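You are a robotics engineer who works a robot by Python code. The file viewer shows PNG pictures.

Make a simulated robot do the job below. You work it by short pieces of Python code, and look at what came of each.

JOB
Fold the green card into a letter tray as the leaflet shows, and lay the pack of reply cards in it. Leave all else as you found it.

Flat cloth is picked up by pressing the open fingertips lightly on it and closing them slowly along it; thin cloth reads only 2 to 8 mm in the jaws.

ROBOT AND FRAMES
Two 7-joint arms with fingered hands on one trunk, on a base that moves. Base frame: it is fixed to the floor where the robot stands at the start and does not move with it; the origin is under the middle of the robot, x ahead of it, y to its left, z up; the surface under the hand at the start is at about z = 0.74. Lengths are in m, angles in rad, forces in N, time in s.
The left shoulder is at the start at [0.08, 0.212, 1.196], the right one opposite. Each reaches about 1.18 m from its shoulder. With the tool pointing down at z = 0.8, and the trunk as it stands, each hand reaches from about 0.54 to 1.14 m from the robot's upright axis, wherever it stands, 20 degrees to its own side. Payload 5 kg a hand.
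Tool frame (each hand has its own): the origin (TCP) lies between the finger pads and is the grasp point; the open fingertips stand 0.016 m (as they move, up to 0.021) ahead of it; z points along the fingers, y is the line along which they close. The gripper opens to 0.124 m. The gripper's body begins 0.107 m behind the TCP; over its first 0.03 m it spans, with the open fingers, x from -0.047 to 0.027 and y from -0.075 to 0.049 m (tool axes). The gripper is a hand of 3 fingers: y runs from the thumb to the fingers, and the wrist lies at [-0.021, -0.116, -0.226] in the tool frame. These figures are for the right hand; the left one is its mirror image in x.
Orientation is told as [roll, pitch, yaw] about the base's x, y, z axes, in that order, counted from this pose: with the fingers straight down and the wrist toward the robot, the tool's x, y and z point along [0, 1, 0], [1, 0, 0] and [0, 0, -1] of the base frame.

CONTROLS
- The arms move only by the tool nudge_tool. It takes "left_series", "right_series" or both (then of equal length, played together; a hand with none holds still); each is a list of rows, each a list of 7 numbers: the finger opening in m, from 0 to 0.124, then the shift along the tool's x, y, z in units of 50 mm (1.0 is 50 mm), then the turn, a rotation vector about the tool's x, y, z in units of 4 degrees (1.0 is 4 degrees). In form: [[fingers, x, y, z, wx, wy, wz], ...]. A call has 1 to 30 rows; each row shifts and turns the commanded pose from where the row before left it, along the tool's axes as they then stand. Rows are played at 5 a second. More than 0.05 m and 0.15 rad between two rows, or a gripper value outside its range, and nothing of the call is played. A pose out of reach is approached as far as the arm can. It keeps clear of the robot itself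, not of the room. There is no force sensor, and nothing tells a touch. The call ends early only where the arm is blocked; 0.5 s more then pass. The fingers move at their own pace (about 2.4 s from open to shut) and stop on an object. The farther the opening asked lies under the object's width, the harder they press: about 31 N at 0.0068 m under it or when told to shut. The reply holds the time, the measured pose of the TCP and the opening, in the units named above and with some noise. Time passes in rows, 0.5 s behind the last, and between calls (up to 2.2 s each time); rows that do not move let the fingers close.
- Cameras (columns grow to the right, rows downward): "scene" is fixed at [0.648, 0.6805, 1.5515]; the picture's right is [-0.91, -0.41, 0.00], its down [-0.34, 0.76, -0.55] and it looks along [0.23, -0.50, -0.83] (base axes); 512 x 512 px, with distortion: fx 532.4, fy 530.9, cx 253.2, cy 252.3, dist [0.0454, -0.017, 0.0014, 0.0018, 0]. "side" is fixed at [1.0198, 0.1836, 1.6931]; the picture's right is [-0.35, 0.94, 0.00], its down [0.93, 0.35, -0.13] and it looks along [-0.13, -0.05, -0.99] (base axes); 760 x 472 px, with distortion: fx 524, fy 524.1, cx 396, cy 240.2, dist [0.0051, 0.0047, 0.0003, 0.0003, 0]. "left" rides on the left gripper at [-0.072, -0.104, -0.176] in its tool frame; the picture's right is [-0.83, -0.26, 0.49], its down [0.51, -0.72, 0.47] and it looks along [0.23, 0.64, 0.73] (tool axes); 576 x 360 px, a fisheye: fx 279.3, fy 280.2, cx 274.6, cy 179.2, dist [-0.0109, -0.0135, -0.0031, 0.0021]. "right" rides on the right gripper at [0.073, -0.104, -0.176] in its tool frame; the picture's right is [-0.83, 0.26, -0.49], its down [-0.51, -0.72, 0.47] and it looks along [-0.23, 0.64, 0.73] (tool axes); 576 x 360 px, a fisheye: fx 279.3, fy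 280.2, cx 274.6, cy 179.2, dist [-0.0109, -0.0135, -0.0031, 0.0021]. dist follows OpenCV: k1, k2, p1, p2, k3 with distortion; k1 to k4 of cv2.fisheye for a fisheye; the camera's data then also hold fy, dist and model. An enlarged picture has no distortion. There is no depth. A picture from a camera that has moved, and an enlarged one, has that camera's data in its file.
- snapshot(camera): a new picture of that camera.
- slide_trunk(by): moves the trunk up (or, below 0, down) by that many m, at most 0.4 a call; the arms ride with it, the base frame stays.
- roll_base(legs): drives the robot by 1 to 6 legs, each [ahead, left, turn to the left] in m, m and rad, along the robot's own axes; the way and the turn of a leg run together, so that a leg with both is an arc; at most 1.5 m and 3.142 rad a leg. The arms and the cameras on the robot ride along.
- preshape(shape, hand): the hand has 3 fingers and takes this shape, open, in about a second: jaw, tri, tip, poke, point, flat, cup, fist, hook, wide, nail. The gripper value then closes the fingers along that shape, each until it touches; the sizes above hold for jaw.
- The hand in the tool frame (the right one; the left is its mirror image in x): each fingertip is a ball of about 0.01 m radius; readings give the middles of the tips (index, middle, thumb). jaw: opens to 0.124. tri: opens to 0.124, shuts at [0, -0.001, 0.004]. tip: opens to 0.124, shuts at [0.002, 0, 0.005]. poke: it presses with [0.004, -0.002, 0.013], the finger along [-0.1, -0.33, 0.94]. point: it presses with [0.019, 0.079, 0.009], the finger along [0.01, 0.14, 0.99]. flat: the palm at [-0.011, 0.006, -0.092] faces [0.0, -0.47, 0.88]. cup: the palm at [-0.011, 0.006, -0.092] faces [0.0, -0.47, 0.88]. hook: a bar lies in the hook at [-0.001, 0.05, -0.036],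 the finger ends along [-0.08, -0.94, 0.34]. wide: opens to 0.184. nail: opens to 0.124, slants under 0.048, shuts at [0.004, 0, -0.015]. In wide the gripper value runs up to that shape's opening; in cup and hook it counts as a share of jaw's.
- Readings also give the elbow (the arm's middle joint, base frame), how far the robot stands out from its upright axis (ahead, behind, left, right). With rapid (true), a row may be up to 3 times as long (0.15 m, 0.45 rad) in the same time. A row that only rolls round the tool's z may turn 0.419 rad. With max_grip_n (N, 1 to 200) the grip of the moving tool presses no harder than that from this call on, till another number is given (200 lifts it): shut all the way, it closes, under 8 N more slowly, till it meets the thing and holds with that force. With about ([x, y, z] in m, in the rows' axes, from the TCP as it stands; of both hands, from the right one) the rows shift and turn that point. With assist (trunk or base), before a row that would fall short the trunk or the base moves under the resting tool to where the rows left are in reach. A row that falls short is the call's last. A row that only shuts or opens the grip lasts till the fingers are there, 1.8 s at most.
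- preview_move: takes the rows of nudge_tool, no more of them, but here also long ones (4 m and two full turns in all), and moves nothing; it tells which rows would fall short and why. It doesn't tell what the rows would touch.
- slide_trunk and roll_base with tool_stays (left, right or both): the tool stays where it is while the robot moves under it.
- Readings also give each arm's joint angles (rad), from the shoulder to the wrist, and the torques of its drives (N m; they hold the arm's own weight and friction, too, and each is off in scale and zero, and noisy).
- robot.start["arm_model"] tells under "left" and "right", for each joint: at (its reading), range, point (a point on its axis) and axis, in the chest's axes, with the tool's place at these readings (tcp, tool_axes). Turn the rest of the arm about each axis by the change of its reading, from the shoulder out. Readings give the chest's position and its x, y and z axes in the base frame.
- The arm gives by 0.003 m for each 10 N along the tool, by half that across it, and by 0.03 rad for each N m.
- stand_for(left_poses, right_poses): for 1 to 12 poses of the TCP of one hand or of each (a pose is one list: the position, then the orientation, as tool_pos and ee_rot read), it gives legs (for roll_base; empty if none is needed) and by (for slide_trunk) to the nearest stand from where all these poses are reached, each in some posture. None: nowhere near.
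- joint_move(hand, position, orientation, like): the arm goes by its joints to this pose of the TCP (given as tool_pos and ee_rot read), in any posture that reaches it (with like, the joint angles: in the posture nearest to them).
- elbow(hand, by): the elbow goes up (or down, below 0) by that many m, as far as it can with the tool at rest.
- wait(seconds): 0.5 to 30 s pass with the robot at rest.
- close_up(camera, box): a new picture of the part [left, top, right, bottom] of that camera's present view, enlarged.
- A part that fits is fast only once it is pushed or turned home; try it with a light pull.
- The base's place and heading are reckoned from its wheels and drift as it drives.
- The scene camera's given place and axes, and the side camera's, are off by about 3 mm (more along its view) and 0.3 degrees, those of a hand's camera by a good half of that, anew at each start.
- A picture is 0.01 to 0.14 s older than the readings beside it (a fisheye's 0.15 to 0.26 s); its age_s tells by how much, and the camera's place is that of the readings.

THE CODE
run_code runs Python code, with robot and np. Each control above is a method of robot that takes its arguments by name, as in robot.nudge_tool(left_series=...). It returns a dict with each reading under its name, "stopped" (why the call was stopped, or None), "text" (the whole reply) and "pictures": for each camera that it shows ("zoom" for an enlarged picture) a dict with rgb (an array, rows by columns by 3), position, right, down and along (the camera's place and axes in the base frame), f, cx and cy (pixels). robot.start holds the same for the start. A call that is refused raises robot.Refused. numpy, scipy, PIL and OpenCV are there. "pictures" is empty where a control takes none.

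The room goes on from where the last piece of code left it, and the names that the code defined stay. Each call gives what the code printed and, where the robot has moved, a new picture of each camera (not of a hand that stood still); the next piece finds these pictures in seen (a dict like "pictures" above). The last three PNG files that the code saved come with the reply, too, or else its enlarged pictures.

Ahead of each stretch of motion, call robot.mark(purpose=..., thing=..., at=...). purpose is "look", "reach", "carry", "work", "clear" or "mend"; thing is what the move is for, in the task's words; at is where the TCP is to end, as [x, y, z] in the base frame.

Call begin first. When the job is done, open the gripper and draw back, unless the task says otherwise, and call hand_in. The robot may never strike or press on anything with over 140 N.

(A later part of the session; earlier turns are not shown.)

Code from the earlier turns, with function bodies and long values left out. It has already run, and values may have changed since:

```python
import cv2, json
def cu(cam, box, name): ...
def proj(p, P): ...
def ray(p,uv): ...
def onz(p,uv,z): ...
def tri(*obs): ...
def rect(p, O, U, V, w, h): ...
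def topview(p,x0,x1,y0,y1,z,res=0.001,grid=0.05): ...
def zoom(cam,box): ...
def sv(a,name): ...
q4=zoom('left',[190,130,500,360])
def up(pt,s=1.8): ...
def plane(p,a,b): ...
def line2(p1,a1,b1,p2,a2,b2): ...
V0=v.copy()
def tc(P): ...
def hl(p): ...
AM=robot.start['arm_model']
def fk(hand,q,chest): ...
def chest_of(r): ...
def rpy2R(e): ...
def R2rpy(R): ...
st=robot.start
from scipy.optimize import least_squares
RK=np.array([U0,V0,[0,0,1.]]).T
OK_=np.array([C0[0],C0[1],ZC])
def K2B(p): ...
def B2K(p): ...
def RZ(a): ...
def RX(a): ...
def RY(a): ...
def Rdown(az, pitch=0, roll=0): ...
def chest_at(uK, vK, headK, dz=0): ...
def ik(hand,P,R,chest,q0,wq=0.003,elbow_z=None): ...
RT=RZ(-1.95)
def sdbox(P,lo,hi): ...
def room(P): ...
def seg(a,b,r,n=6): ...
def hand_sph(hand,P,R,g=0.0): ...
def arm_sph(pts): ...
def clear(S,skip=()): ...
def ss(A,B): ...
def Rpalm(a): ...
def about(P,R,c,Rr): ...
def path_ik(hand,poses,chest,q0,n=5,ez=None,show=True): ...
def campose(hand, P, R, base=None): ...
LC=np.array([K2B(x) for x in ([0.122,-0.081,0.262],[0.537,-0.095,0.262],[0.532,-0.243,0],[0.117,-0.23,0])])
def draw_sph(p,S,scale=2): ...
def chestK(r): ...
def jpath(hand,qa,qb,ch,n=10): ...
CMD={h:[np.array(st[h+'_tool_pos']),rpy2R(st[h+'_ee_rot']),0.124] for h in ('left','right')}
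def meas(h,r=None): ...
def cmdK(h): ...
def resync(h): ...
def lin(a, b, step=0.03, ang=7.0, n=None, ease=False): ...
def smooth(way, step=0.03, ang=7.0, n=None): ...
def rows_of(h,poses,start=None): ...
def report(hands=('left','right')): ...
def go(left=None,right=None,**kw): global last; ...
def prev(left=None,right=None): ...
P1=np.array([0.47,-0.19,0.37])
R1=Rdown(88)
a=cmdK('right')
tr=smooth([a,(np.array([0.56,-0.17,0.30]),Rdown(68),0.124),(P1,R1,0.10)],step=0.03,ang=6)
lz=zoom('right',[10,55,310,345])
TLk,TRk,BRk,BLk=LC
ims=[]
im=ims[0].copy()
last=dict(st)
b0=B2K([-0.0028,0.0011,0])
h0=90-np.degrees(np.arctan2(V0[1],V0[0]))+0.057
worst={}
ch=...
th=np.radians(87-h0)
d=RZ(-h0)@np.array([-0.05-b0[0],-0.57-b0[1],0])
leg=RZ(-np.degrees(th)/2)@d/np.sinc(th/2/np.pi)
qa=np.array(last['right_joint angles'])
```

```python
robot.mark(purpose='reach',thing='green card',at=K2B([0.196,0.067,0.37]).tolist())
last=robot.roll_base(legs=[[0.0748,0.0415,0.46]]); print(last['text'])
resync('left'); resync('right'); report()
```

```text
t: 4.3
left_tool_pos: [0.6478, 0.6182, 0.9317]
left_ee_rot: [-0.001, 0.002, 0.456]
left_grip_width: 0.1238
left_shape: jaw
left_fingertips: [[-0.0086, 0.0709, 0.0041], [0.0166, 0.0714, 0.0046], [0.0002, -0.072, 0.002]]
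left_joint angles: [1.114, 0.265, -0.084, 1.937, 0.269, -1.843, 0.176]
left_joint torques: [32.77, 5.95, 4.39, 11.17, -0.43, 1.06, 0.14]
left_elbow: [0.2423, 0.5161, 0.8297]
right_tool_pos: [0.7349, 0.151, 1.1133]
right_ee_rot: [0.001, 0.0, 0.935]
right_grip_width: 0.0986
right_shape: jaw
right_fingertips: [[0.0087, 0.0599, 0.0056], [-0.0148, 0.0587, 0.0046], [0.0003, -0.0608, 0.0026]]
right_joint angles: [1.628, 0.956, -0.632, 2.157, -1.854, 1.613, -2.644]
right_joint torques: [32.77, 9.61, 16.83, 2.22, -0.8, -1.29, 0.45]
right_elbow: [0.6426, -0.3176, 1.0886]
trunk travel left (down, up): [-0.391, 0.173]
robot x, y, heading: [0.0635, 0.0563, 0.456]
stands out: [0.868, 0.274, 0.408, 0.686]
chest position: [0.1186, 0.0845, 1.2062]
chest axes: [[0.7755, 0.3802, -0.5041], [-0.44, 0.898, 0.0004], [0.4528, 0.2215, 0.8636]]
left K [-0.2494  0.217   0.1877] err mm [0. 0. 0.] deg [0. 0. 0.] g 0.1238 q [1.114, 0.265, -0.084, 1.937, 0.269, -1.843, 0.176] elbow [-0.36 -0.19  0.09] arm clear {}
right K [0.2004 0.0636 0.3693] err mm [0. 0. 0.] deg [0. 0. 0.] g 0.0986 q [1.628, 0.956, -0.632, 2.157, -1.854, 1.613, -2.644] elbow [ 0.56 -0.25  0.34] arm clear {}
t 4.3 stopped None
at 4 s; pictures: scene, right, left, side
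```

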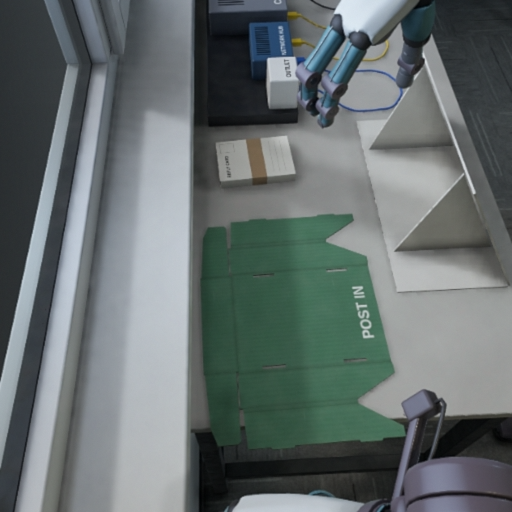

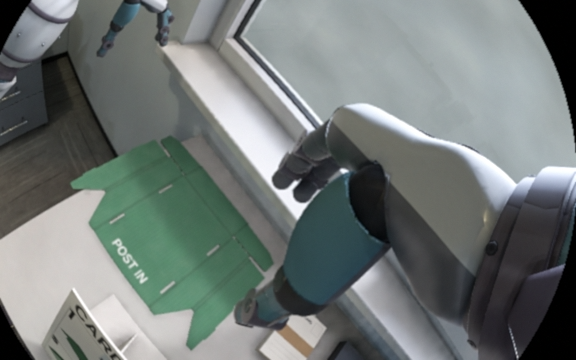

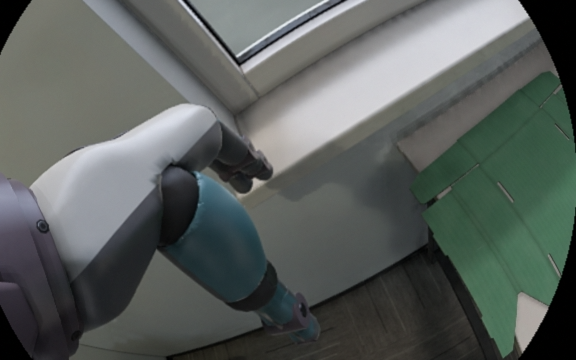

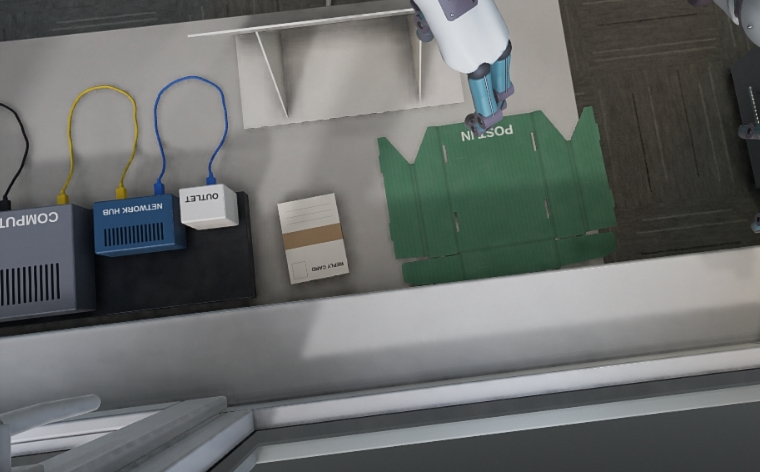

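```python
from scipy.ndimage import map_coordinates, gaussian_filter
Wd,Ld=0.1805,0.2438
def panels(ang=None):
    # ang: back,earL,earR,AL,BL,CL,AR,BR,CR (deg). gives name -> (Nx3 outline, list of bool: edge is free)
    a=dict(back=0,earL=0,earR=0,AL=0,BL=0,CL=0,AR=0,BR=0,CR=0); a.update(ang or {})
    out={}
    k=0.001
    out['base']=(np.array([[0,0,0],[Wd,0,0],[Wd,Ld,0],[0,Ld,0]]),[1,0,0,0])
    Rb=RX(a['back']); ob=np.array([0,Ld,0])
    out['back']=(ob+np.array([[2.5*k,0,0],[Wd-2.5*k,0,0],[Wd-2.5*k,54.5*k,0],[2.5*k,54.5*k,0]])@Rb.T,[0,0,1,0])
    for s in 'LR':
        def mir(P):
            P=np.array(P,float)
            if s=='R': P[:,0]=Wd-P[:,0]
            return P
        e=np.array([[0,3,0],[0,52.5,0],[-86,46.5,0],[-109,37,0],[-109,7,0],[-105,3,0]])*k
        e=e@RY(a['ear'+s]).T+[2.5*k,0,0]
        out['ear'+s]=(mir(ob+e@Rb.T),[0,1,1,1,1,1])
        R1=RY(a['A'+s]); R2=R1@RY(a['B'+s]); R3=R2@RY(a['C'+s])
        o1=R1@np.array([-55.3*k,0,0]); o2=o1+R2@np.array([-6.5*k,0,0])
        out['out'+s]=(mir(np.array([[0,0,0],[0,243.8,0],[-55.3,245,0],[-55.3,66,0],[-18,-0.7,0],[-4,-0.7,0]])*k@R1.T),[0,1,0,1,1,1])
        out['sp'+s]=(mir(o1+np.array([[0,66,0],[0,241,0],[-6.5,241,0],[-6.5,66,0]])*k@R2.T),[0,1,0,1])
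        out['in'+s]=(mir(o2+np.array([[0,66,0],[0,241,0],[-53.2,238,0],[-53.2,204.3,0],[-56.4,202.4,0],[-56.4,171.4,0],[-53.2,169.5,0],[-53.2,75,0],[-56.4,73.3,0],[-56.4,42.2,0],[-53.2,40.2,0],[-53.2,6.7,0],[-38.2,6.5,0]])*k@R3.T),[0]+[1]*12)
        for i,(v0,v1) in enumerate(((39,76),(168.5,205.3))):
            out['slot%s%d'%(s,i)]=(mir(np.array([[4.3,v0,0],[9.1,v0,0],[9.1,v1,0],[4.3,v1,0]])*k),[1]*4)
    return out
CP=dict(u=0,v=0,w=0.0005,yaw=0)
def place(P,cp): return np.array([cp['u'],cp['v'],cp['w']])+P@RZ(cp['yaw']).T
def KB(P): return OK_+np.array(P)@RK.T
def overlay(p,cp,ang=None,scale=1.5,extra=None,gain=1.0):
    im=np.clip(cv2.resize(p['rgb'],None,fx=scale,fy=scale,interpolation=cv2.INTER_CUBIC)*gain,0,255).astype(np.uint8).copy()
    for n,(P,fr) in panels(ang).items():
        P=KB(place(P,cp))
        for i in range(len(P)):
            L=P[i]+np.linspace(0,1,8)[:,None]*(P[(i+1)%len(P)]-P[i]); uv=(proj(p,L)+.5)*scale-.5
            if np.abs(uv).max()<1e4: cv2.polylines(im,[np.round(uv*16).astype(np.int32)],False,(255,0,0) if fr[i] else (255,200,0),1,cv2.LINE_AA,4)
    if extra is not None:
        for s in extra:
            X=KB(s[:3]); dist=(X-p['position'])@p['along']; c=(proj(p,X)[0]+.5)*scale-.5
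            if dist>0.03 and abs(c).max()<5000: cv2.circle(im,(int(c[0]),int(c[1])),max(1,int(p['f']*s[3]/dist*scale)),(0,255,255),1)
    return im
def green(p):
    x=p['rgb'].astype(float); return gaussian_filter((x[...,1]-x[...,0])/(x[...,1]+x[...,0]+10),0.6)
def lum(p): return gaussian_filter(p['rgb'][...,0].astype(float),0.5)
def edge_pts(ang,names=None,ds=0.006):
    pts=[];ins=[];tan=[]
    for n,(P,fr) in panels(ang).items():
        if n.startswith('slot') or (names and n not in names): continue
        nrm=sum(np.cross(P[i],P[(i+1)%len(P)]) for i in range(len(P))); nrm/=np.linalg.norm(nrm)
        for i in range(len(P)):
            d=P[(i+1)%len(P)]-P[i]; l=np.linalg.norm(d)
            if not fr[i] or l<0.012: continue
            m=int(max(2,l/ds)) if ang is None else None
            m=int(max(2,round(l,4)/ds))
            for t in (np.arange(m)+1)/(m+1): pts.append(P[i]+t*d); tan.append(d/l); ins.append(np.cross(nrm,d/l))
    return np.array(pts),np.array(tan),np.array(ins)
def find_edges(p,cp,ang,rng=0.005,names=None):
    E,T,I=edge_pts(ang,names); G=green(p)
    f=lambda X: proj(p,KB(place(X,cp)))
    a=f(E); t=f(E+T*0.001)-a; i=f(E+I*0.001)-a
    px=np.linalg.norm(t,axis=1); t/=px[:,None]; n=np.c_[t[:,1],-t[:,0]]; n*=-np.sign((n*i).sum(1))[:,None]
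    idx=[];Q=[];N=[]
    H,Wi=G.shape
    for j in range(len(E)):
        r=max(4,rng*1000*max(px[j],np.linalg.norm(i[j]))); s=np.arange(-r,r,0.25); q=a[j]+s[:,None]*n[j]
        if q.min()<1 or q[:,0].max()>Wi-2 or q[:,1].max()>H-2: continue
        g=map_coordinates(G,[q[:,1],q[:,0]],order=1)
        if g[:4].mean()<0.13 or g[-4:].mean()>0.05: continue
        thr=(g[:4].mean()+g[-4:].mean())/2; c=np.where((g[:-1]>=thr)&(g[1:]<thr))[0]
        if len(c)!=1: continue
        c=c[0]; idx.append(j); Q.append(q[c]+(q[c+1]-q[c])*(g[c]-thr)/(g[c]-g[c+1])); N.append(n[j]/max(px[j],np.linalg.norm(i[j])))
    return np.array(idx,int),np.array(Q).reshape(-1,2),np.array(N).reshape(-1,2)
def fit(pics,cp,ang=None,free=('u','v','yaw'),names=None,rngs=(0.008,0.004,0.003),verbose=True):
    cp=dict(cp); ang=dict(ang or {})
    def unpack(x):
        c=dict(cp);a=dict(ang)
        for k,val in zip(free,x):
            if k in('u','v','w'): c[k]=val/1000
            elif k=='yaw': c[k]=val
            else: a[k]=val
        return c,a
    x=np.array([cp[k]*1000 if k in('u','v','w') else cp[k] if k=='yaw' else ang.get(k,0) for k in free],float)
    for rng in rngs:
        c,a=unpack(x); obs=[find_edges(p,c,a,rng,names) for p in pics]; x0=x.copy()
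        def res(x):
            c,a=unpack(x); E=KB(place(edge_pts(a,names)[0],c))
            return np.concatenate([((proj(p,E[i])-Q)*N).sum(1) for p,(i,Q,N) in zip(pics,obs) if len(i)]+[0.02*(x-x0)])
        s=least_squares(res,x,loss='soft_l1',f_scale=0.4); x=s.x
    if verbose: print(dict(zip(free,np.round(x,2).tolist())),'n',[len(o[0]) for o in obs],'med mm',round(float(np.median(abs(s.fun))),2))
    return unpack(x)
pr=zoom('right',[60,130,290,360]); pl=zoom('left',[390,60,576,360]); ps=zoom('scene',[180,195,440,455]); pd=zoom('side',[365,90,630,300])
for n,p in (('right',pr),('left',pl),('scene',ps),('side',pd),('left0',q4)):
    print(n); c,_=fit([p],CP); fit([p],c,free=('u','v','yaw','w'))
print('both hands'); c,_=fit([pr,pl],CP,free=('u','v','yaw','w'))
sv(overlay(pr,c,scale=1.8),'a.png'); sv(overlay(pl,c,scale=1.8),'b.png')
```

```text
right
{'u': -0.15, 'v': -6.93, 'yaw': -0.45} n [214] med mm 0.68
{'u': -0.75, 'v': -3.69, 'yaw': -0.44, 'w': -4.7} n [246] med mm 0.34
left
{'u': -2.25, 'v': -3.6, 'yaw': -0.68} n [139] med mm 0.2
{'u': -1.59, 'v': -2.93, 'yaw': -0.61, 'w': -1.17} n [138] med mm 0.19
scene
{'u': 0.85, 'v': 1.04, 'yaw': -0.08} n [248] med mm 0.4
{'u': -1.08, 'v': 1.07, 'yaw': -0.09, 'w': 4.6} n [254] med mm 0.26
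side
{'u': 1.05, 'v': -1.94, 'yaw': -0.3} n [244] med mm 0.22
{'u': 0.77, 'v': -2.07, 'yaw': -0.3, 'w': -0.69} n [243] med mm 0.18
left0
{'u': -2.66, 'v': 0.2, 'yaw': -0.38} n [213] med mm 0.5
{'u': -2.46, 'v': 1.02, 'yaw': -0.36, 'w': -1.33} n [217] med mm 0.16
both hands
{'u': -0.74, 'v': -3.29, 'yaw': -0.49, 'w': -3.9} n [242, 143] med mm 0.64
at 4 s; pictures: a.png, b.png
```

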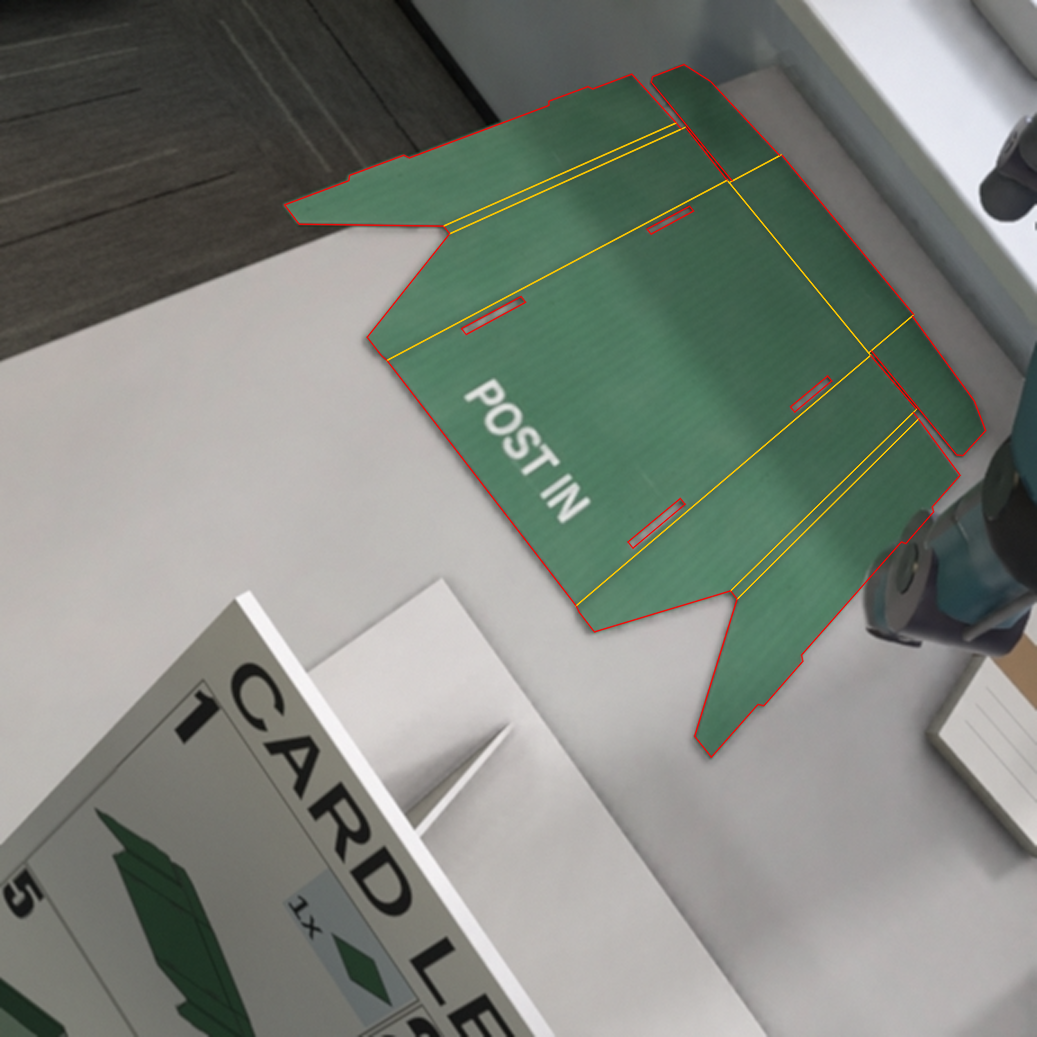

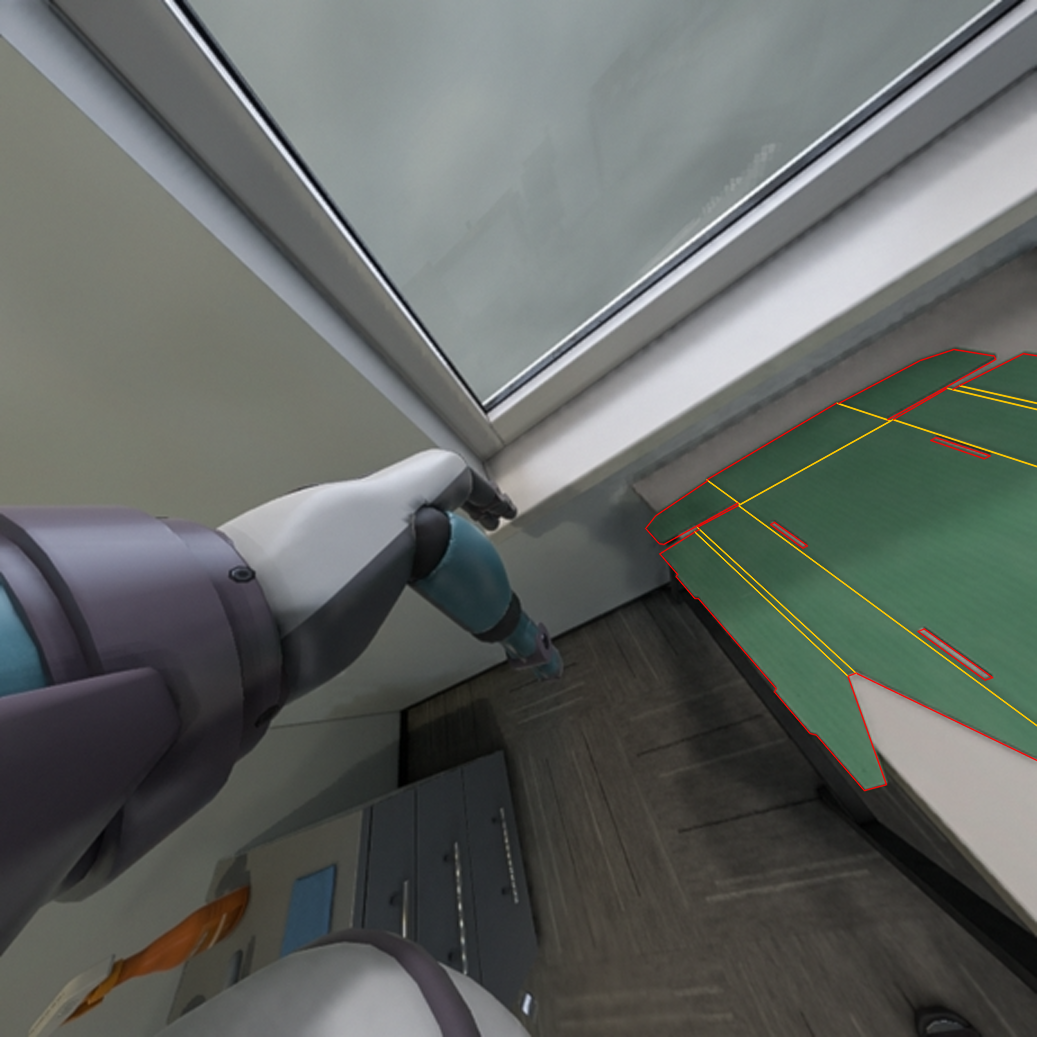

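```python
print('reveal',B2K(onz(seen['left'],(238,114),0.88)),'sill end',B2K(onz(seen['right'],(163,50),0.88)),B2K(onz(seen['right'],(183,42),0.88)))
_room=room
def room(P):
    o=_room(P); Q=P@RT
    o['wall']=np.minimum(o['wall'],sdbox(Q,[-2,0.348,-1],[-0.22,0.6,2])); o['sill']=sdbox(Q,[-0.34,0.302,0.10],[2,0.6,0.137]); return o
ch=chestK(last); qa=np.array(last['right_joint angles'])
P2=np.array([0.14,0.125,0.21]); R2=Rdown(165,5,8)
qb,e1,e2,pts=ik('right',P2,R2,ch,[2.6,0.75,-2.45,1.8,-0.2,0.6,1.9],wq=0.01,elbow_z=0.62); print(qb,e1,e2,pts[3])
PL,RL=meas('left'); SL=np.vstack([hand_sph('left',PL,RL,0.124),arm_sph(fk('left',last['left_joint angles'],ch)[2])])
for t in np.linspace(0,1,11):
    P,R,pts,_=fk('right',qa+(qb-qa)*t,ch); S=np.vstack([arm_sph(pts),hand_sph('right',P,R,0.1)]); print(np.round(P,2),clear(S),round(ss(S,SL),3))
robot.mark(purpose='reach',thing='green card (its floor, to hold it down)',at=K2B(P2).tolist())
last=robot.joint_move(hand='right',position=K2B(P2).tolist(),orientation=R2rpy(RK@R2).tolist(),like=qb.tolist())
print(last['text']); CMD['right']=[K2B(P2),RK@R2,0.10]; report()
```

```text
reveal [-0.2522  0.4625  0.136 ] sill end [-0.2599  0.3137  0.136 ] [-0.2744  0.3845  0.136 ]
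[ 2.6539  0.7489 -2.45    1.7319 -0.3431  0.702   1.9612] 7.664462159960659e-07 1.0362822355874078e-05 [ 0.4954 -0.1935  0.6211]
[0.2  0.06 0.37] {} 0.273
[0.13 0.05 0.36] {} 0.247
[0.07 0.05 0.35] {} 0.204
[0.02 0.05 0.34] {} 0.167
[-0.    0.07  0.33] {} 0.122
[-0.01  0.08  0.3 ] {} 0.111
[0.   0.1  0.27] {} 0.151
[0.03 0.11 0.24] {} 0.198
[0.06 0.11 0.22] {} 0.199
[0.1  0.12 0.21] {} 0.211
[0.14 0.13 0.21] {} 0.246
t: 11.6
left_tool_pos: [0.6477, 0.6187, 0.9315]
left_ee_rot: [-0.001, 0.002, 0.456]
left_grip_width: 0.1237
left_shape: jaw
left_fingertips: [[-0.0086, 0.0709, 0.0041], [0.0157, 0.0722, 0.0047], [0.0002, -0.072, 0.002]]
left_joint angles: [1.112, 0.265, -0.084, 1.937, 0.269, -1.841, 0.176]
left_joint torques: [32.95, 7.22, 5.58, 11.2, -0.31, 1.07, 0.1]
left_elbow: [0.2426, 0.5191, 0.8312]
right_tool_pos: [0.7578, 0.2337, 0.9538]
right_ee_rot: [0.137, -0.088, 1.811]
right_grip_width: 0.0986
right_shape: jaw
right_fingertips: [[0.0087, 0.0599, 0.0056], [-0.0149, 0.0602, 0.0047], [0.0003, -0.0608, 0.0026]]
right_joint angles: [2.55, 0.826, -2.283, 1.735, -0.543, 0.747, 2.107]
right_joint torques: [39.86, -6.26, 19.23, -1.84, 0.63, -0.48, 0.41]
right_elbow: [0.6597, -0.2553, 1.3266]
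trunk travel left (down, up): [-0.391, 0.173]
robot x, y, heading: [0.0635, 0.0564, 0.456]
stands out: [0.869, 0.274, 0.408, 0.641]
chest position: [0.1185, 0.0847, 1.2064]
chest axes: [[0.7757, 0.3801, -0.5038], [-0.4401, 0.898, -0.0001], [0.4523, 0.2218, 0.8638]]
left K [-0.2499  0.2172  0.1875] err mm [-0.5  0.2 -0.2] deg [0. 0. 0.] g 0.1237 q [1.112, 0.265, -0.084, 1.937, 0.269, -1.841, 0.176] elbow [-0.36 -0.18  0.09] arm clear {}
right K [0.1396 0.1241 0.2098] err mm [-0.4 -0.9 -0.2] deg [0.2 0.  0. ] g 0.0986 q [2.55, 0.826, -2.283, 1.735, -0.543, 0.747, 2.107] elbow [ 0.52 -0.2   0.58] arm clear {}
t 11.6 stopped None
at 12 s; pictures: scene, right, side
```

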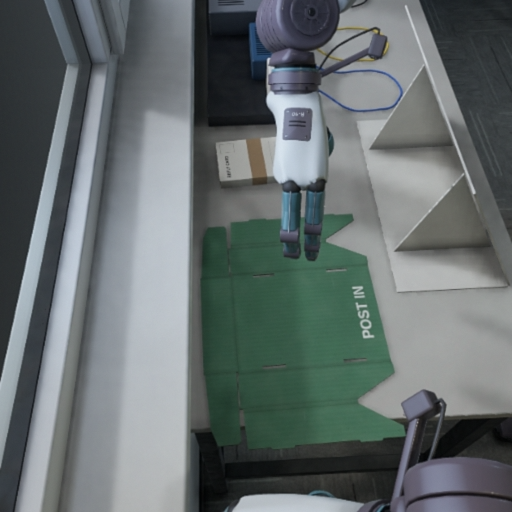

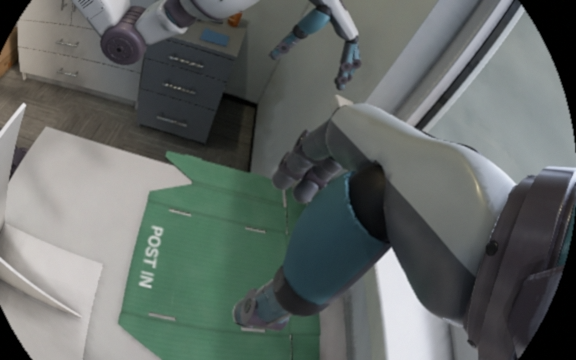

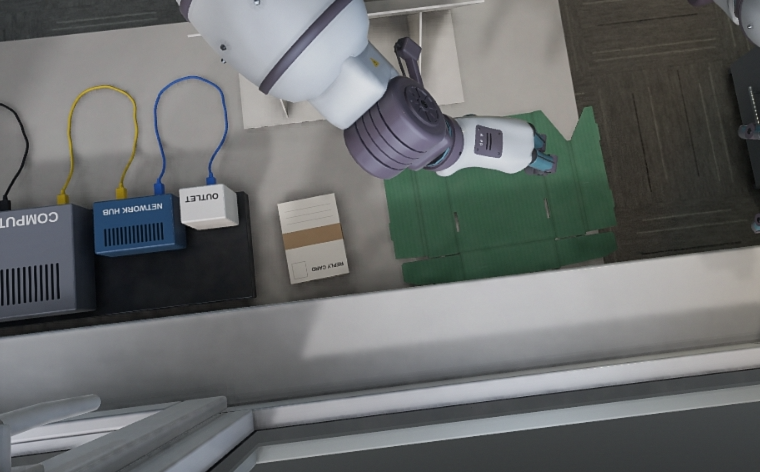

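```python
def sim(h,poses,wq=0.05,g=None,every=1):
    ch=chestK(last); q=np.array(last[h+'_joint angles']); out=[]; worst={}
    for i,(P,R,gg) in enumerate(poses):
        q,e1,e2,pts=ik(h,P,R,ch,q,wq=wq); A=arm_sph(pts); Hs=hand_sph(h,P,R,gg); out.append(np.vstack([A,Hs]))
        for k,x in clear(A).items(): worst['arm '+k]=min(worst.get('arm '+k,1),x)
        for k,x in clear(Hs).items(): worst['hand '+k]=min(worst.get('hand '+k,1),x)
        if e1>0.003: worst['ikerr']=round(e1,3)
    print(h,len(poses),'rows; end q',np.round(q,2),'elbow',np.round(pts[3],2),worst); return out
pr=zoom('right',[110,140,330,360]); c,_=fit([pr],c,free=('u','v','yaw','w'))
Rh=Rdown(165,5,5)
trR=lin(cmdK('right'),(np.array([0.12,0.13,0.05]),Rh,0.0),step=0.025,n=22,ease=True)
sim('right',trR)
for ez in (0.4,0.45,0.5):
    q,e1,e2,pts=ik('right',np.array([0.09,0.105,0.014]),Rh,chestK(last),np.array(last['right_joint angles']),elbow_z=ez); print(ez,np.round(q,2),clear(arm_sph(pts)),clear(hand_sph('right',np.array([0.09,0.105,0.014]),Rh)))
Ppin=np.array([-0.1135,0.24,-0.002]); Rpin=Rpalm(15)
Ppre=Ppin-0.075*Rpin[:,2]
trL=lin(cmdK('left'),(Ppre,Rpin,0.03),n=26,ease=True)
sim('left',trL); prev(left=trL[:26],right=(trR+trR[-1:]*4))
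```

```text
{'u': -1.73, 'v': -3.47, 'yaw': -0.51, 'w': -4.48} n [143] med mm 0.43
right 22 rows; end q [ 2.29  0.76 -2.28  1.68 -0.59  0.53  1.97] elbow [ 0.5  -0.16  0.5 ] {'hand table': 0.037}
0.4 [ 1.98  0.84 -1.9   1.73 -1.09  0.61  2.32] {'leaflet': -0.003} {'table': 0.001}
0.45 [ 2.15  0.78 -2.13  1.73 -0.86  0.5   2.17] {'leaflet': 0.027} {'table': 0.001}
0.5 [ 2.29  0.7  -2.36  1.73 -0.51  0.41  1.91] {} {'table': 0.001}
left 26 rows; end q [ 0.98 -0.14  0.57  1.51  0.6  -1.92  1.62] elbow [-0.19 -0.24  0.04] {'hand sill': 0.007, 'hand wall': 0.048, 'arm table': 0.027}
every row is in reach
left fingertips at the last pose, as now bent (base frame): [[0.692, 0.568, 0.671], [0.675, 0.55, 0.67], [0.684, 0.563, 0.814]]
right fingertips at the last pose, as now bent (base frame): [[0.731, 0.31, 0.795], [0.753, 0.315, 0.793], [0.768, 0.195, 0.785]]
at 12 s; pictures: scene, side, 038_zoom.png
```

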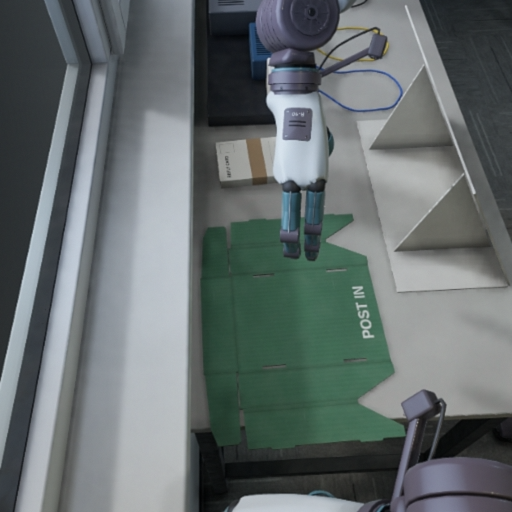

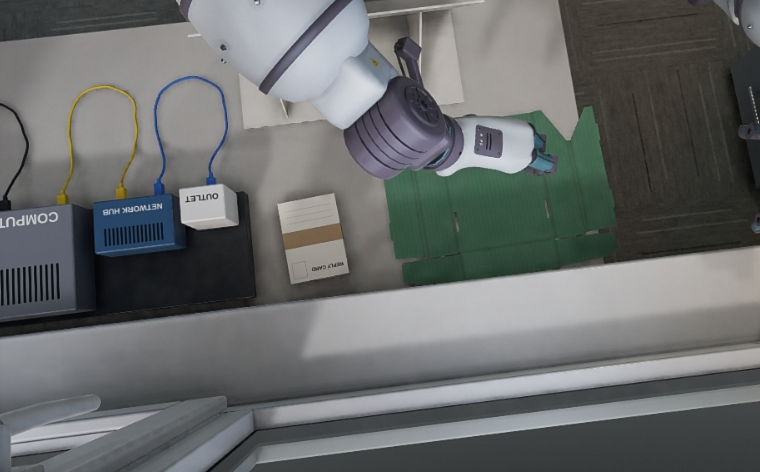

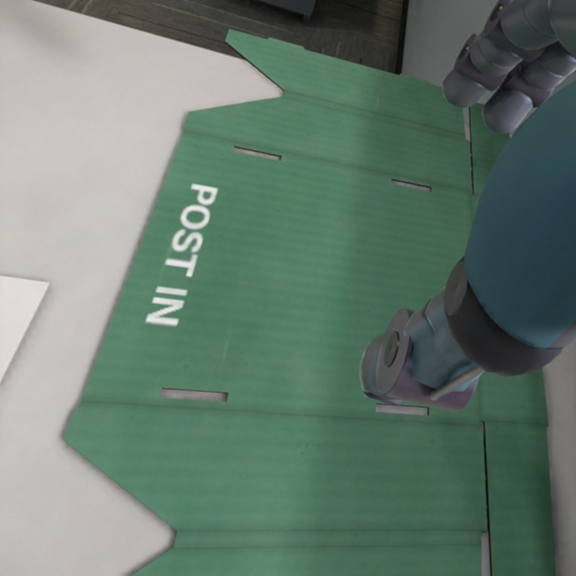

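```python
def sim(h,poses,wq=0.05,q0=None):
    ch=chestK(last); q=np.array(last[h+'_joint angles']) if q0 is None else np.array(q0); out=[]; worst={}; mn=9
    lo,hi=np.array(AM[h]['range']).T
    for i,(P,R,gg) in enumerate(poses):
        q,e1,e2,pts=ik(h,P,R,ch,q,wq=wq); A=arm_sph(pts); Hs=hand_sph(h,P,R,gg); out.append(np.vstack([A,Hs]))
        for k,x in clear(A).items(): worst['arm '+k]=min(worst.get('arm '+k,1),x)
        for k,x in clear(Hs).items(): worst['hand '+k]=min(worst.get('hand '+k,1),x)
        if e1>0.003: worst['ikerr']=round(e1,3)
        mn=min(mn,(q-lo).min(),(hi-q).min())
    print(h,len(poses),'rows; end q',np.round(q,2),'elbow',np.round(pts[3],2),worst,'joint margin %.2f'%mn); sim.q=q; return out
a=cmdK('left'); mid=lin(a,(Ppre,Rpin,0.03),n=2)[0]
trL=smooth([a,(np.array([-0.225,0.16,0.08]),mid[1],0.06),(Ppre,Rpin,0.03)],n=22)
hbK=np.array([0,0.2438-0.028,-0.002])
roll=[(*about(Ppin,Rpin,hbK,RX(x)),0.0) for x in np.arange(0,121,10)]
for ez in (None,0.11,0.13,0.16):
    qs=np.array(last['left_joint angles'])
    if ez: qs,_,_,pts=ik('left',a[0],a[1],chestK(last),qs,elbow_z=ez); print('start elbow',np.round(pts[3],2))
    sim('left',trL,q0=qs); sim('left',roll,q0=sim.q)
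```

```text
left 22 rows; end q [ 0.95 -0.08  0.49  1.51  0.7  -1.88  1.69] elbow [-0.22 -0.25  0.03] {'hand sill': 0.036, 'arm table': 0.049} joint margin 0.03
left 13 rows; end q [ 0.98 -0.18  0.66  1.02  1.66 -1.61 -0.58] elbow [-0.18 -0.25  0.04] {'arm table': -0.006, 'hand table': 0.011, 'hand sill': 0.02} joint margin 0.16
start elbow [-0.42 -0.19  0.11]
left 22 rows; end q [ 0.95 -0.08  0.49  1.51  0.7  -1.88  1.69] elbow [-0.22 -0.25  0.03] {'hand sill': 0.036, 'arm table': 0.049} joint margin 0.03
left 13 rows; end q [ 0.98 -0.18  0.66  1.02  1.66 -1.61 -0.58] elbow [-0.18 -0.25  0.04] {'arm table': -0.006, 'hand table': 0.011, 'hand sill': 0.02} joint margin 0.16
start elbow [-0.46 -0.19  0.13]
left 22 rows; end q [ 0.95 -0.08  0.49  1.51  0.7  -1.88  1.69] elbow [-0.22 -0.25  0.03] {'hand sill': 0.036, 'arm table': 0.049} joint margin 0.03
left 13 rows; end q [ 0.98 -0.18  0.66  1.02  1.66 -1.61 -0.58] elbow [-0.18 -0.25  0.04] {'arm table': -0.006, 'hand table': 0.011, 'hand sill': 0.02} joint margin 0.16
start elbow [-0.5  -0.18  0.16]
left 22 rows; end q [ 0.89  0.04  0.33  1.51  0.87 -1.77  1.79] elbow [-0.28 -0.27  0.02] {'hand sill': 0.036} joint margin 0.13
left 13 rows; end q [ 0.94 -0.13  0.55  1.02  1.77 -1.54 -0.59] elbow [-0.2  -0.26  0.03] {'hand table': 0.011, 'hand sill': 0.02, 'arm table': 0.02} joint margin 0.24
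at 12 s; pictures: none, as the robot has not moved
```

```python
for ez in (0.06,0.09,0.12):
    qs,_,_,pts=ik('left',Ppre,Rpin,chestK(last),[0.95,0.5,-0.3,1.5,1.5,-1.3,2.0],elbow_z=ez); print('start',np.round(qs,2),np.round(pts[3],2))
    sim('left',lin((Ppre,Rpin,0.03),(Ppin,Rpin,0.03))+roll,q0=qs)
trR=lin(cmdK('right'),(np.array([0.12,0.13,0.035]),Rh,0.0),n=13,ease=True)
robot.mark(purpose='reach',thing='green card (its floor, to hold it down)',at=K2B([0.12,0.13,0.012]).tolist())
go(right=trR,max_grip_n=10); print(last['right_fingertips'],last['right_joint torques'])
pr=zoom('right',[130,130,360,360]); c,_=fit([pr],c,free=('u','v','yaw','w')); sv(overlay(pr,c,scale=1.6),'a.png')
sv(cv2.resize(zoom('scene',[230,160,370,300])['rgb'],None,fx=1.6,fy=1.6),'b.png')
```

```text
start [ 0.86  0.48 -0.17  1.51  1.35 -1.34  2.  ] [-0.46 -0.29  0.06]
left 16 rows; end q [ 0.88  0.01  0.26  1.02  2.05 -1.39 -0.64] elbow [-0.26 -0.28  0.02] {'hand sill': 0.02, 'hand table': 0.011} joint margin 0.41
start [ 0.89  0.6  -0.33  1.51  1.48 -1.21  2.02] [-0.51 -0.29  0.09]
left 16 rows; end q [ 0.88  0.04  0.2   1.02  2.11 -1.36 -0.66] elbow [-0.27 -0.28  0.02] {'hand sill': 0.02, 'hand table': 0.011} joint margin 0.44
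start [ 0.94  0.7  -0.48  1.51  1.59 -1.1   2.03] [-0.54 -0.28  0.12]
left 16 rows; end q [ 0.87  0.07  0.15  1.02  2.17 -1.34 -0.68] elbow [-0.28 -0.28  0.02] {'hand sill': 0.02, 'hand table': 0.011} joint margin 0.47
right K [0.1178 0.1306 0.0358] err mm [-2.2  0.6  0.8] deg [-0.2  0.2  0.3] g 0.0001 q [2.232, 0.77, -2.218, 1.66, -0.646, 0.546, 1.997] elbow [ 0.5  -0.16  0.48] arm clear {}
t 14.6 stopped None
[[0.009, 0.0071, 0.0047], [-0.0142, 0.0072, 0.0042], [0.0005, -0.0079, 0.0029]] [41.72, -0.75, 18.68, 0.98, 0.36, -0.39, 0.51]
{'u': -0.34, 'v': -2.9, 'yaw': -0.56, 'w': -8.72} n [17] med mm 0.02
at 15 s; pictures: scene, right, side, a.png, b.png
```

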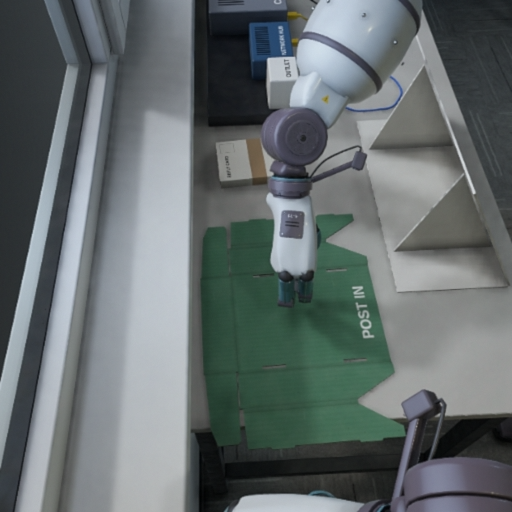

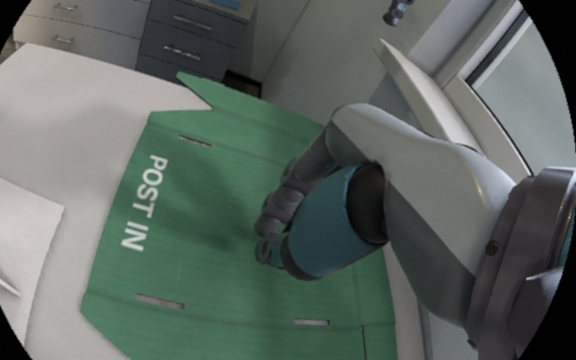

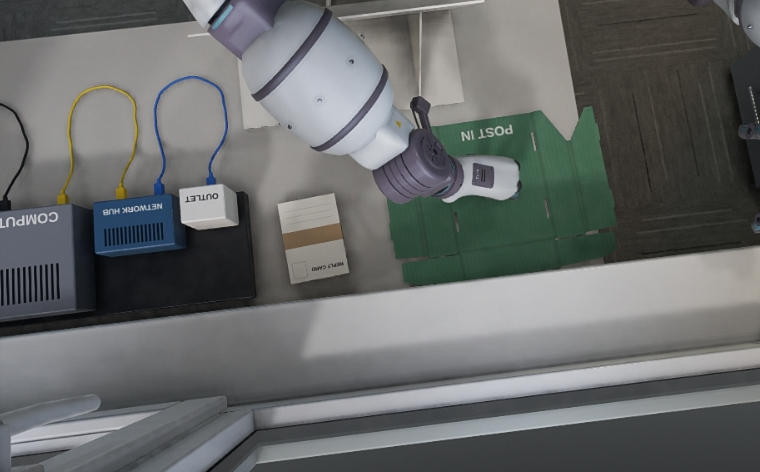

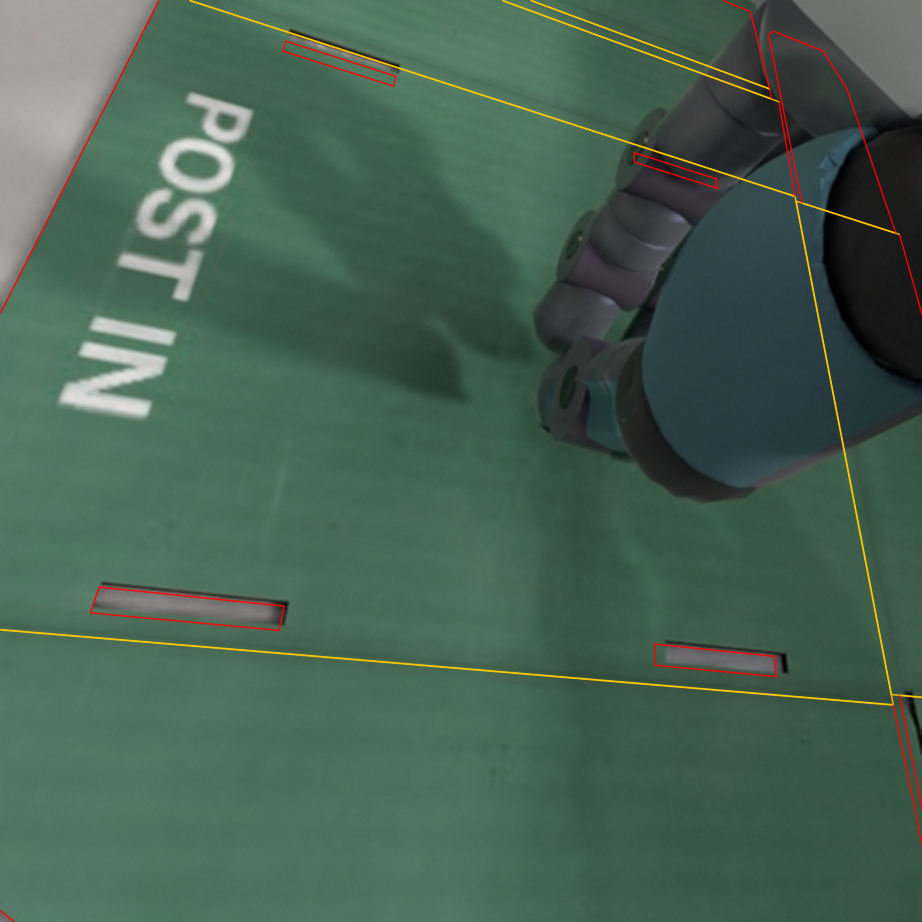

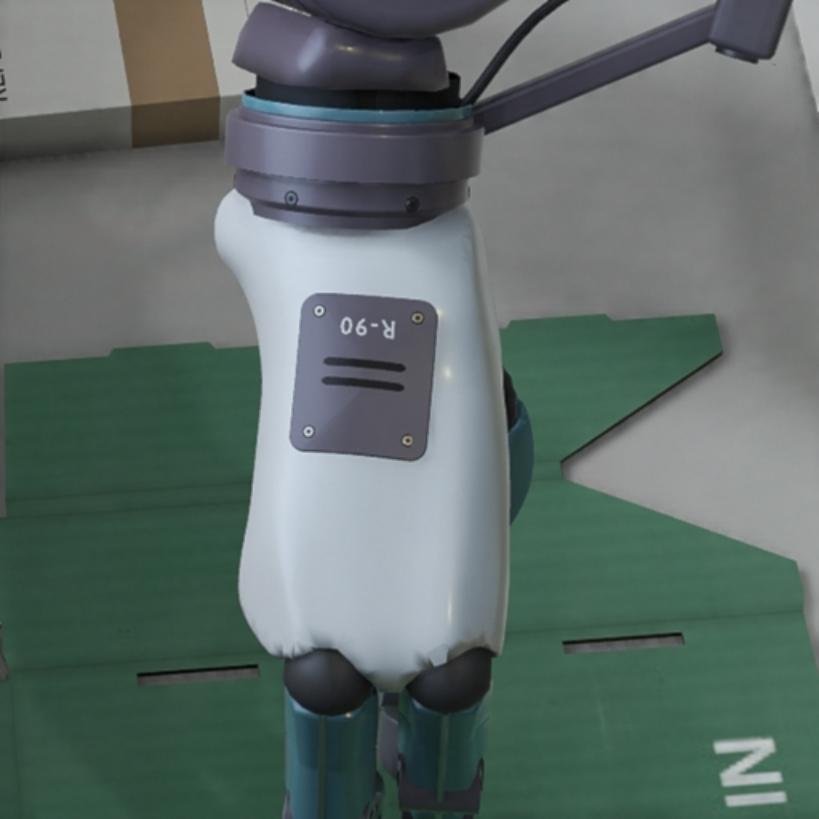

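```python
c=dict(u=-0.0015,v=-0.0033,w=-0.003,yaw=-0.5)
pr=zoom('right',[70,60,370,360]); c1,_=fit([pr],c,free=('u','v','yaw','w')); c2,_=fit([seen['right']],c,free=('u','v','yaw','w'))
def tips(h,r=None):
    r=r or last; P,R=meas(h,r); return P+np.array(r[h+'_fingertips'])@R.T
def force(h,r,r0):
    # rough force on the tool from the change of the joint torques
    P,R,pts,axs=fk(h,r[h+'_joint angles'],chestK(r)); J=np.cross(axs,P-pts)
    return np.linalg.lstsq(J,-(np.array(r[h+'_joint torques'])-np.array(r0[h+'_joint torques'])),rcond=None)[0]
r0=last
robot.mark(purpose='work',thing='green card (press its floor down)',at=K2B([0.12,0.13,0.0105]).tolist())
go(right=lin(cmdK('right'),(np.array([0.12,0.13,0.0105]),Rh,0.0),n=6,ease=True)); print(tips('right'),last['right_fingertips'],last['right_joint torques'],force('right',last,r0))
sv(cv2.resize(zoom('right',[220,180,330,290])['rgb'],None,fx=1.4,fy=1.4),'a.png')
```

```text
{'u': -0.07, 'v': -1.71, 'yaw': -0.56, 'w': -3.04} n [103] med mm 0.2
{'u': -1.95, 'v': -2.77, 'yaw': -0.33, 'w': -5.0} n [112] med mm 0.22
right K [0.1194 0.1293 0.0153] err mm [-0.6 -0.7  4.8] deg [-0.1  0.3  0.2] g 0.0001 q [2.192, 0.761, -2.21, 1.637, -0.646, 0.532, 1.972] elbow [ 0.5  -0.15  0.47] arm clear {'leaflet': 0.045}
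t 16.1 stopped None
[[0.11   0.124  0.0127]
 [0.1183 0.1447 0.0108]
 [0.1243 0.1294 0.013 ]] [[0.0073, 0.0073, 0.004], [-0.0149, 0.0046, 0.0036], [-0.0015, -0.005, 0.0017]] [36.7, -1.97, 14.41, 1.41, -0.07, -0.13, 0.36] [1.3621 0.2185 8.4096]
at 16 s; pictures: scene, right, side, a.png
```

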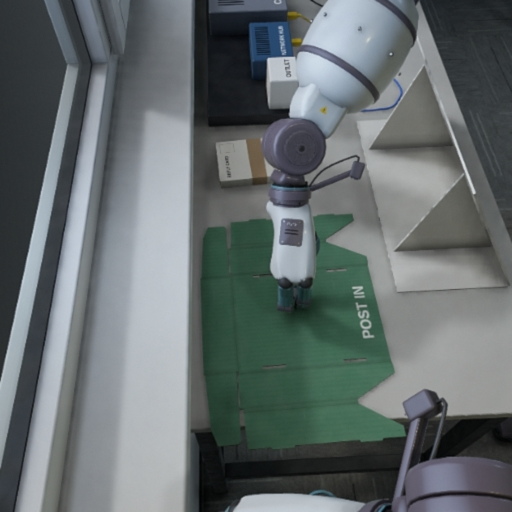

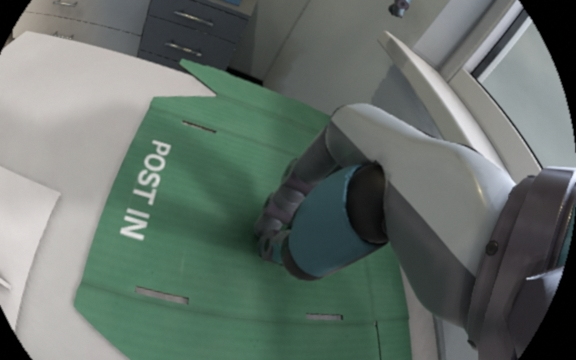

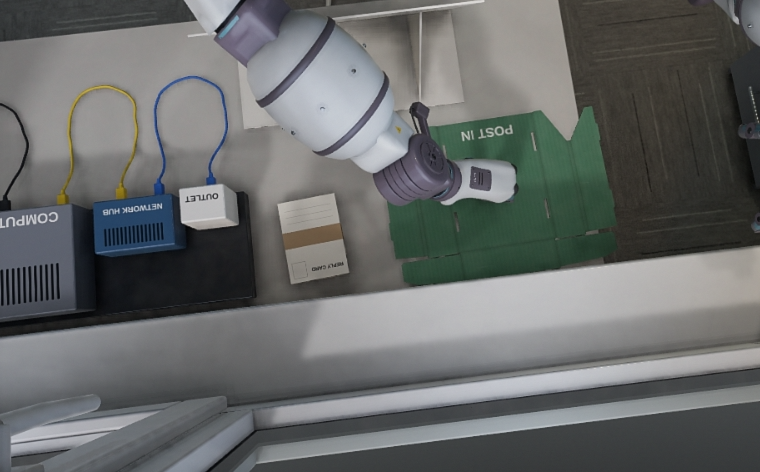

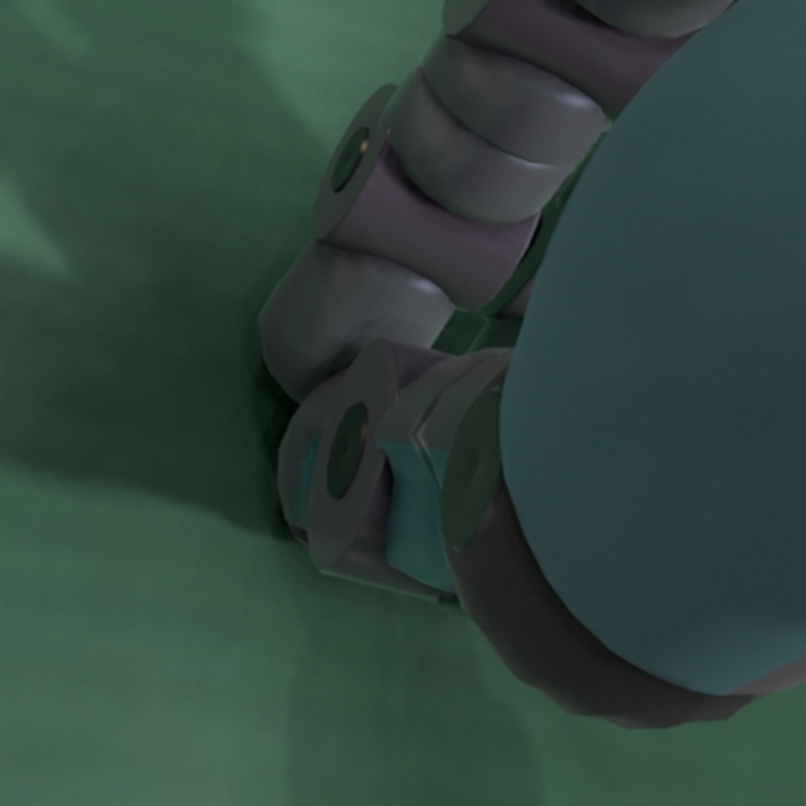

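```python
Ph=np.array([0.089,0.107,0.0122])
robot.mark(purpose='work',thing='green card (slide it clear of the sill, ear over the table end)',at=K2B(Ph).tolist())
a=cmdK('right')
go(right=lin((np.array([0.12,0.13,0.0122]),Rh,0.0),(Ph,Rh,0.0),n=9,ease=True)); print(tips('right'),force('right',last,r0))
c=dict(u=-0.031,v=-0.025,w=0.0,yaw=-0.5)
pl=zoom('left',[330,80,576,360]); ps=zoom('scene',[190,205,450,475]); pd=zoom('side',[375,70,640,290])
for n,p in (('left',pl),('scene',ps),('side',pd)):
    print(n); cc,_=fit([p],c,rngs=(0.012,0.006,0.003)); 
    if n=='left': cl=cc; fit([p],cc,free=('u','v','yaw','w'))
sv(overlay(pl,cl,scale=1.6),'a.png'); sv(overlay(ps,cl,scale=1.6),'b.png')
```

```text
right K [0.0902 0.1085 0.0147] err mm [1.2 1.5 2.5] deg [0.  0.  0.2] g 0.0001 q [2.227, 0.737, -2.258, 1.719, -0.674, 0.447, 2.039] elbow [ 0.49 -0.15  0.48] arm clear {'leaflet': 0.041}
t 18.2 stopped None
[[0.0809 0.1031 0.012 ]
 [0.0896 0.1238 0.0098]
 [0.0952 0.1085 0.0124]] [3.983  0.1383 7.133 ]
left
{'u': -20.7, 'v': -31.72, 'yaw': 3.0} n [4] med mm 0.17
{'u': -20.72, 'v': -31.75, 'yaw': 2.76, 'w': -0.05} n [4] med mm 0.06
scene
{'u': -17.69, 'v': -28.81, 'yaw': 3.8} n [7] med mm 0.05
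side
{'u': -31.0, 'v': -25.0, 'yaw': -0.5} n [0] med mm 0.0
at 18 s; pictures: scene, right, side, a.png, b.png
```

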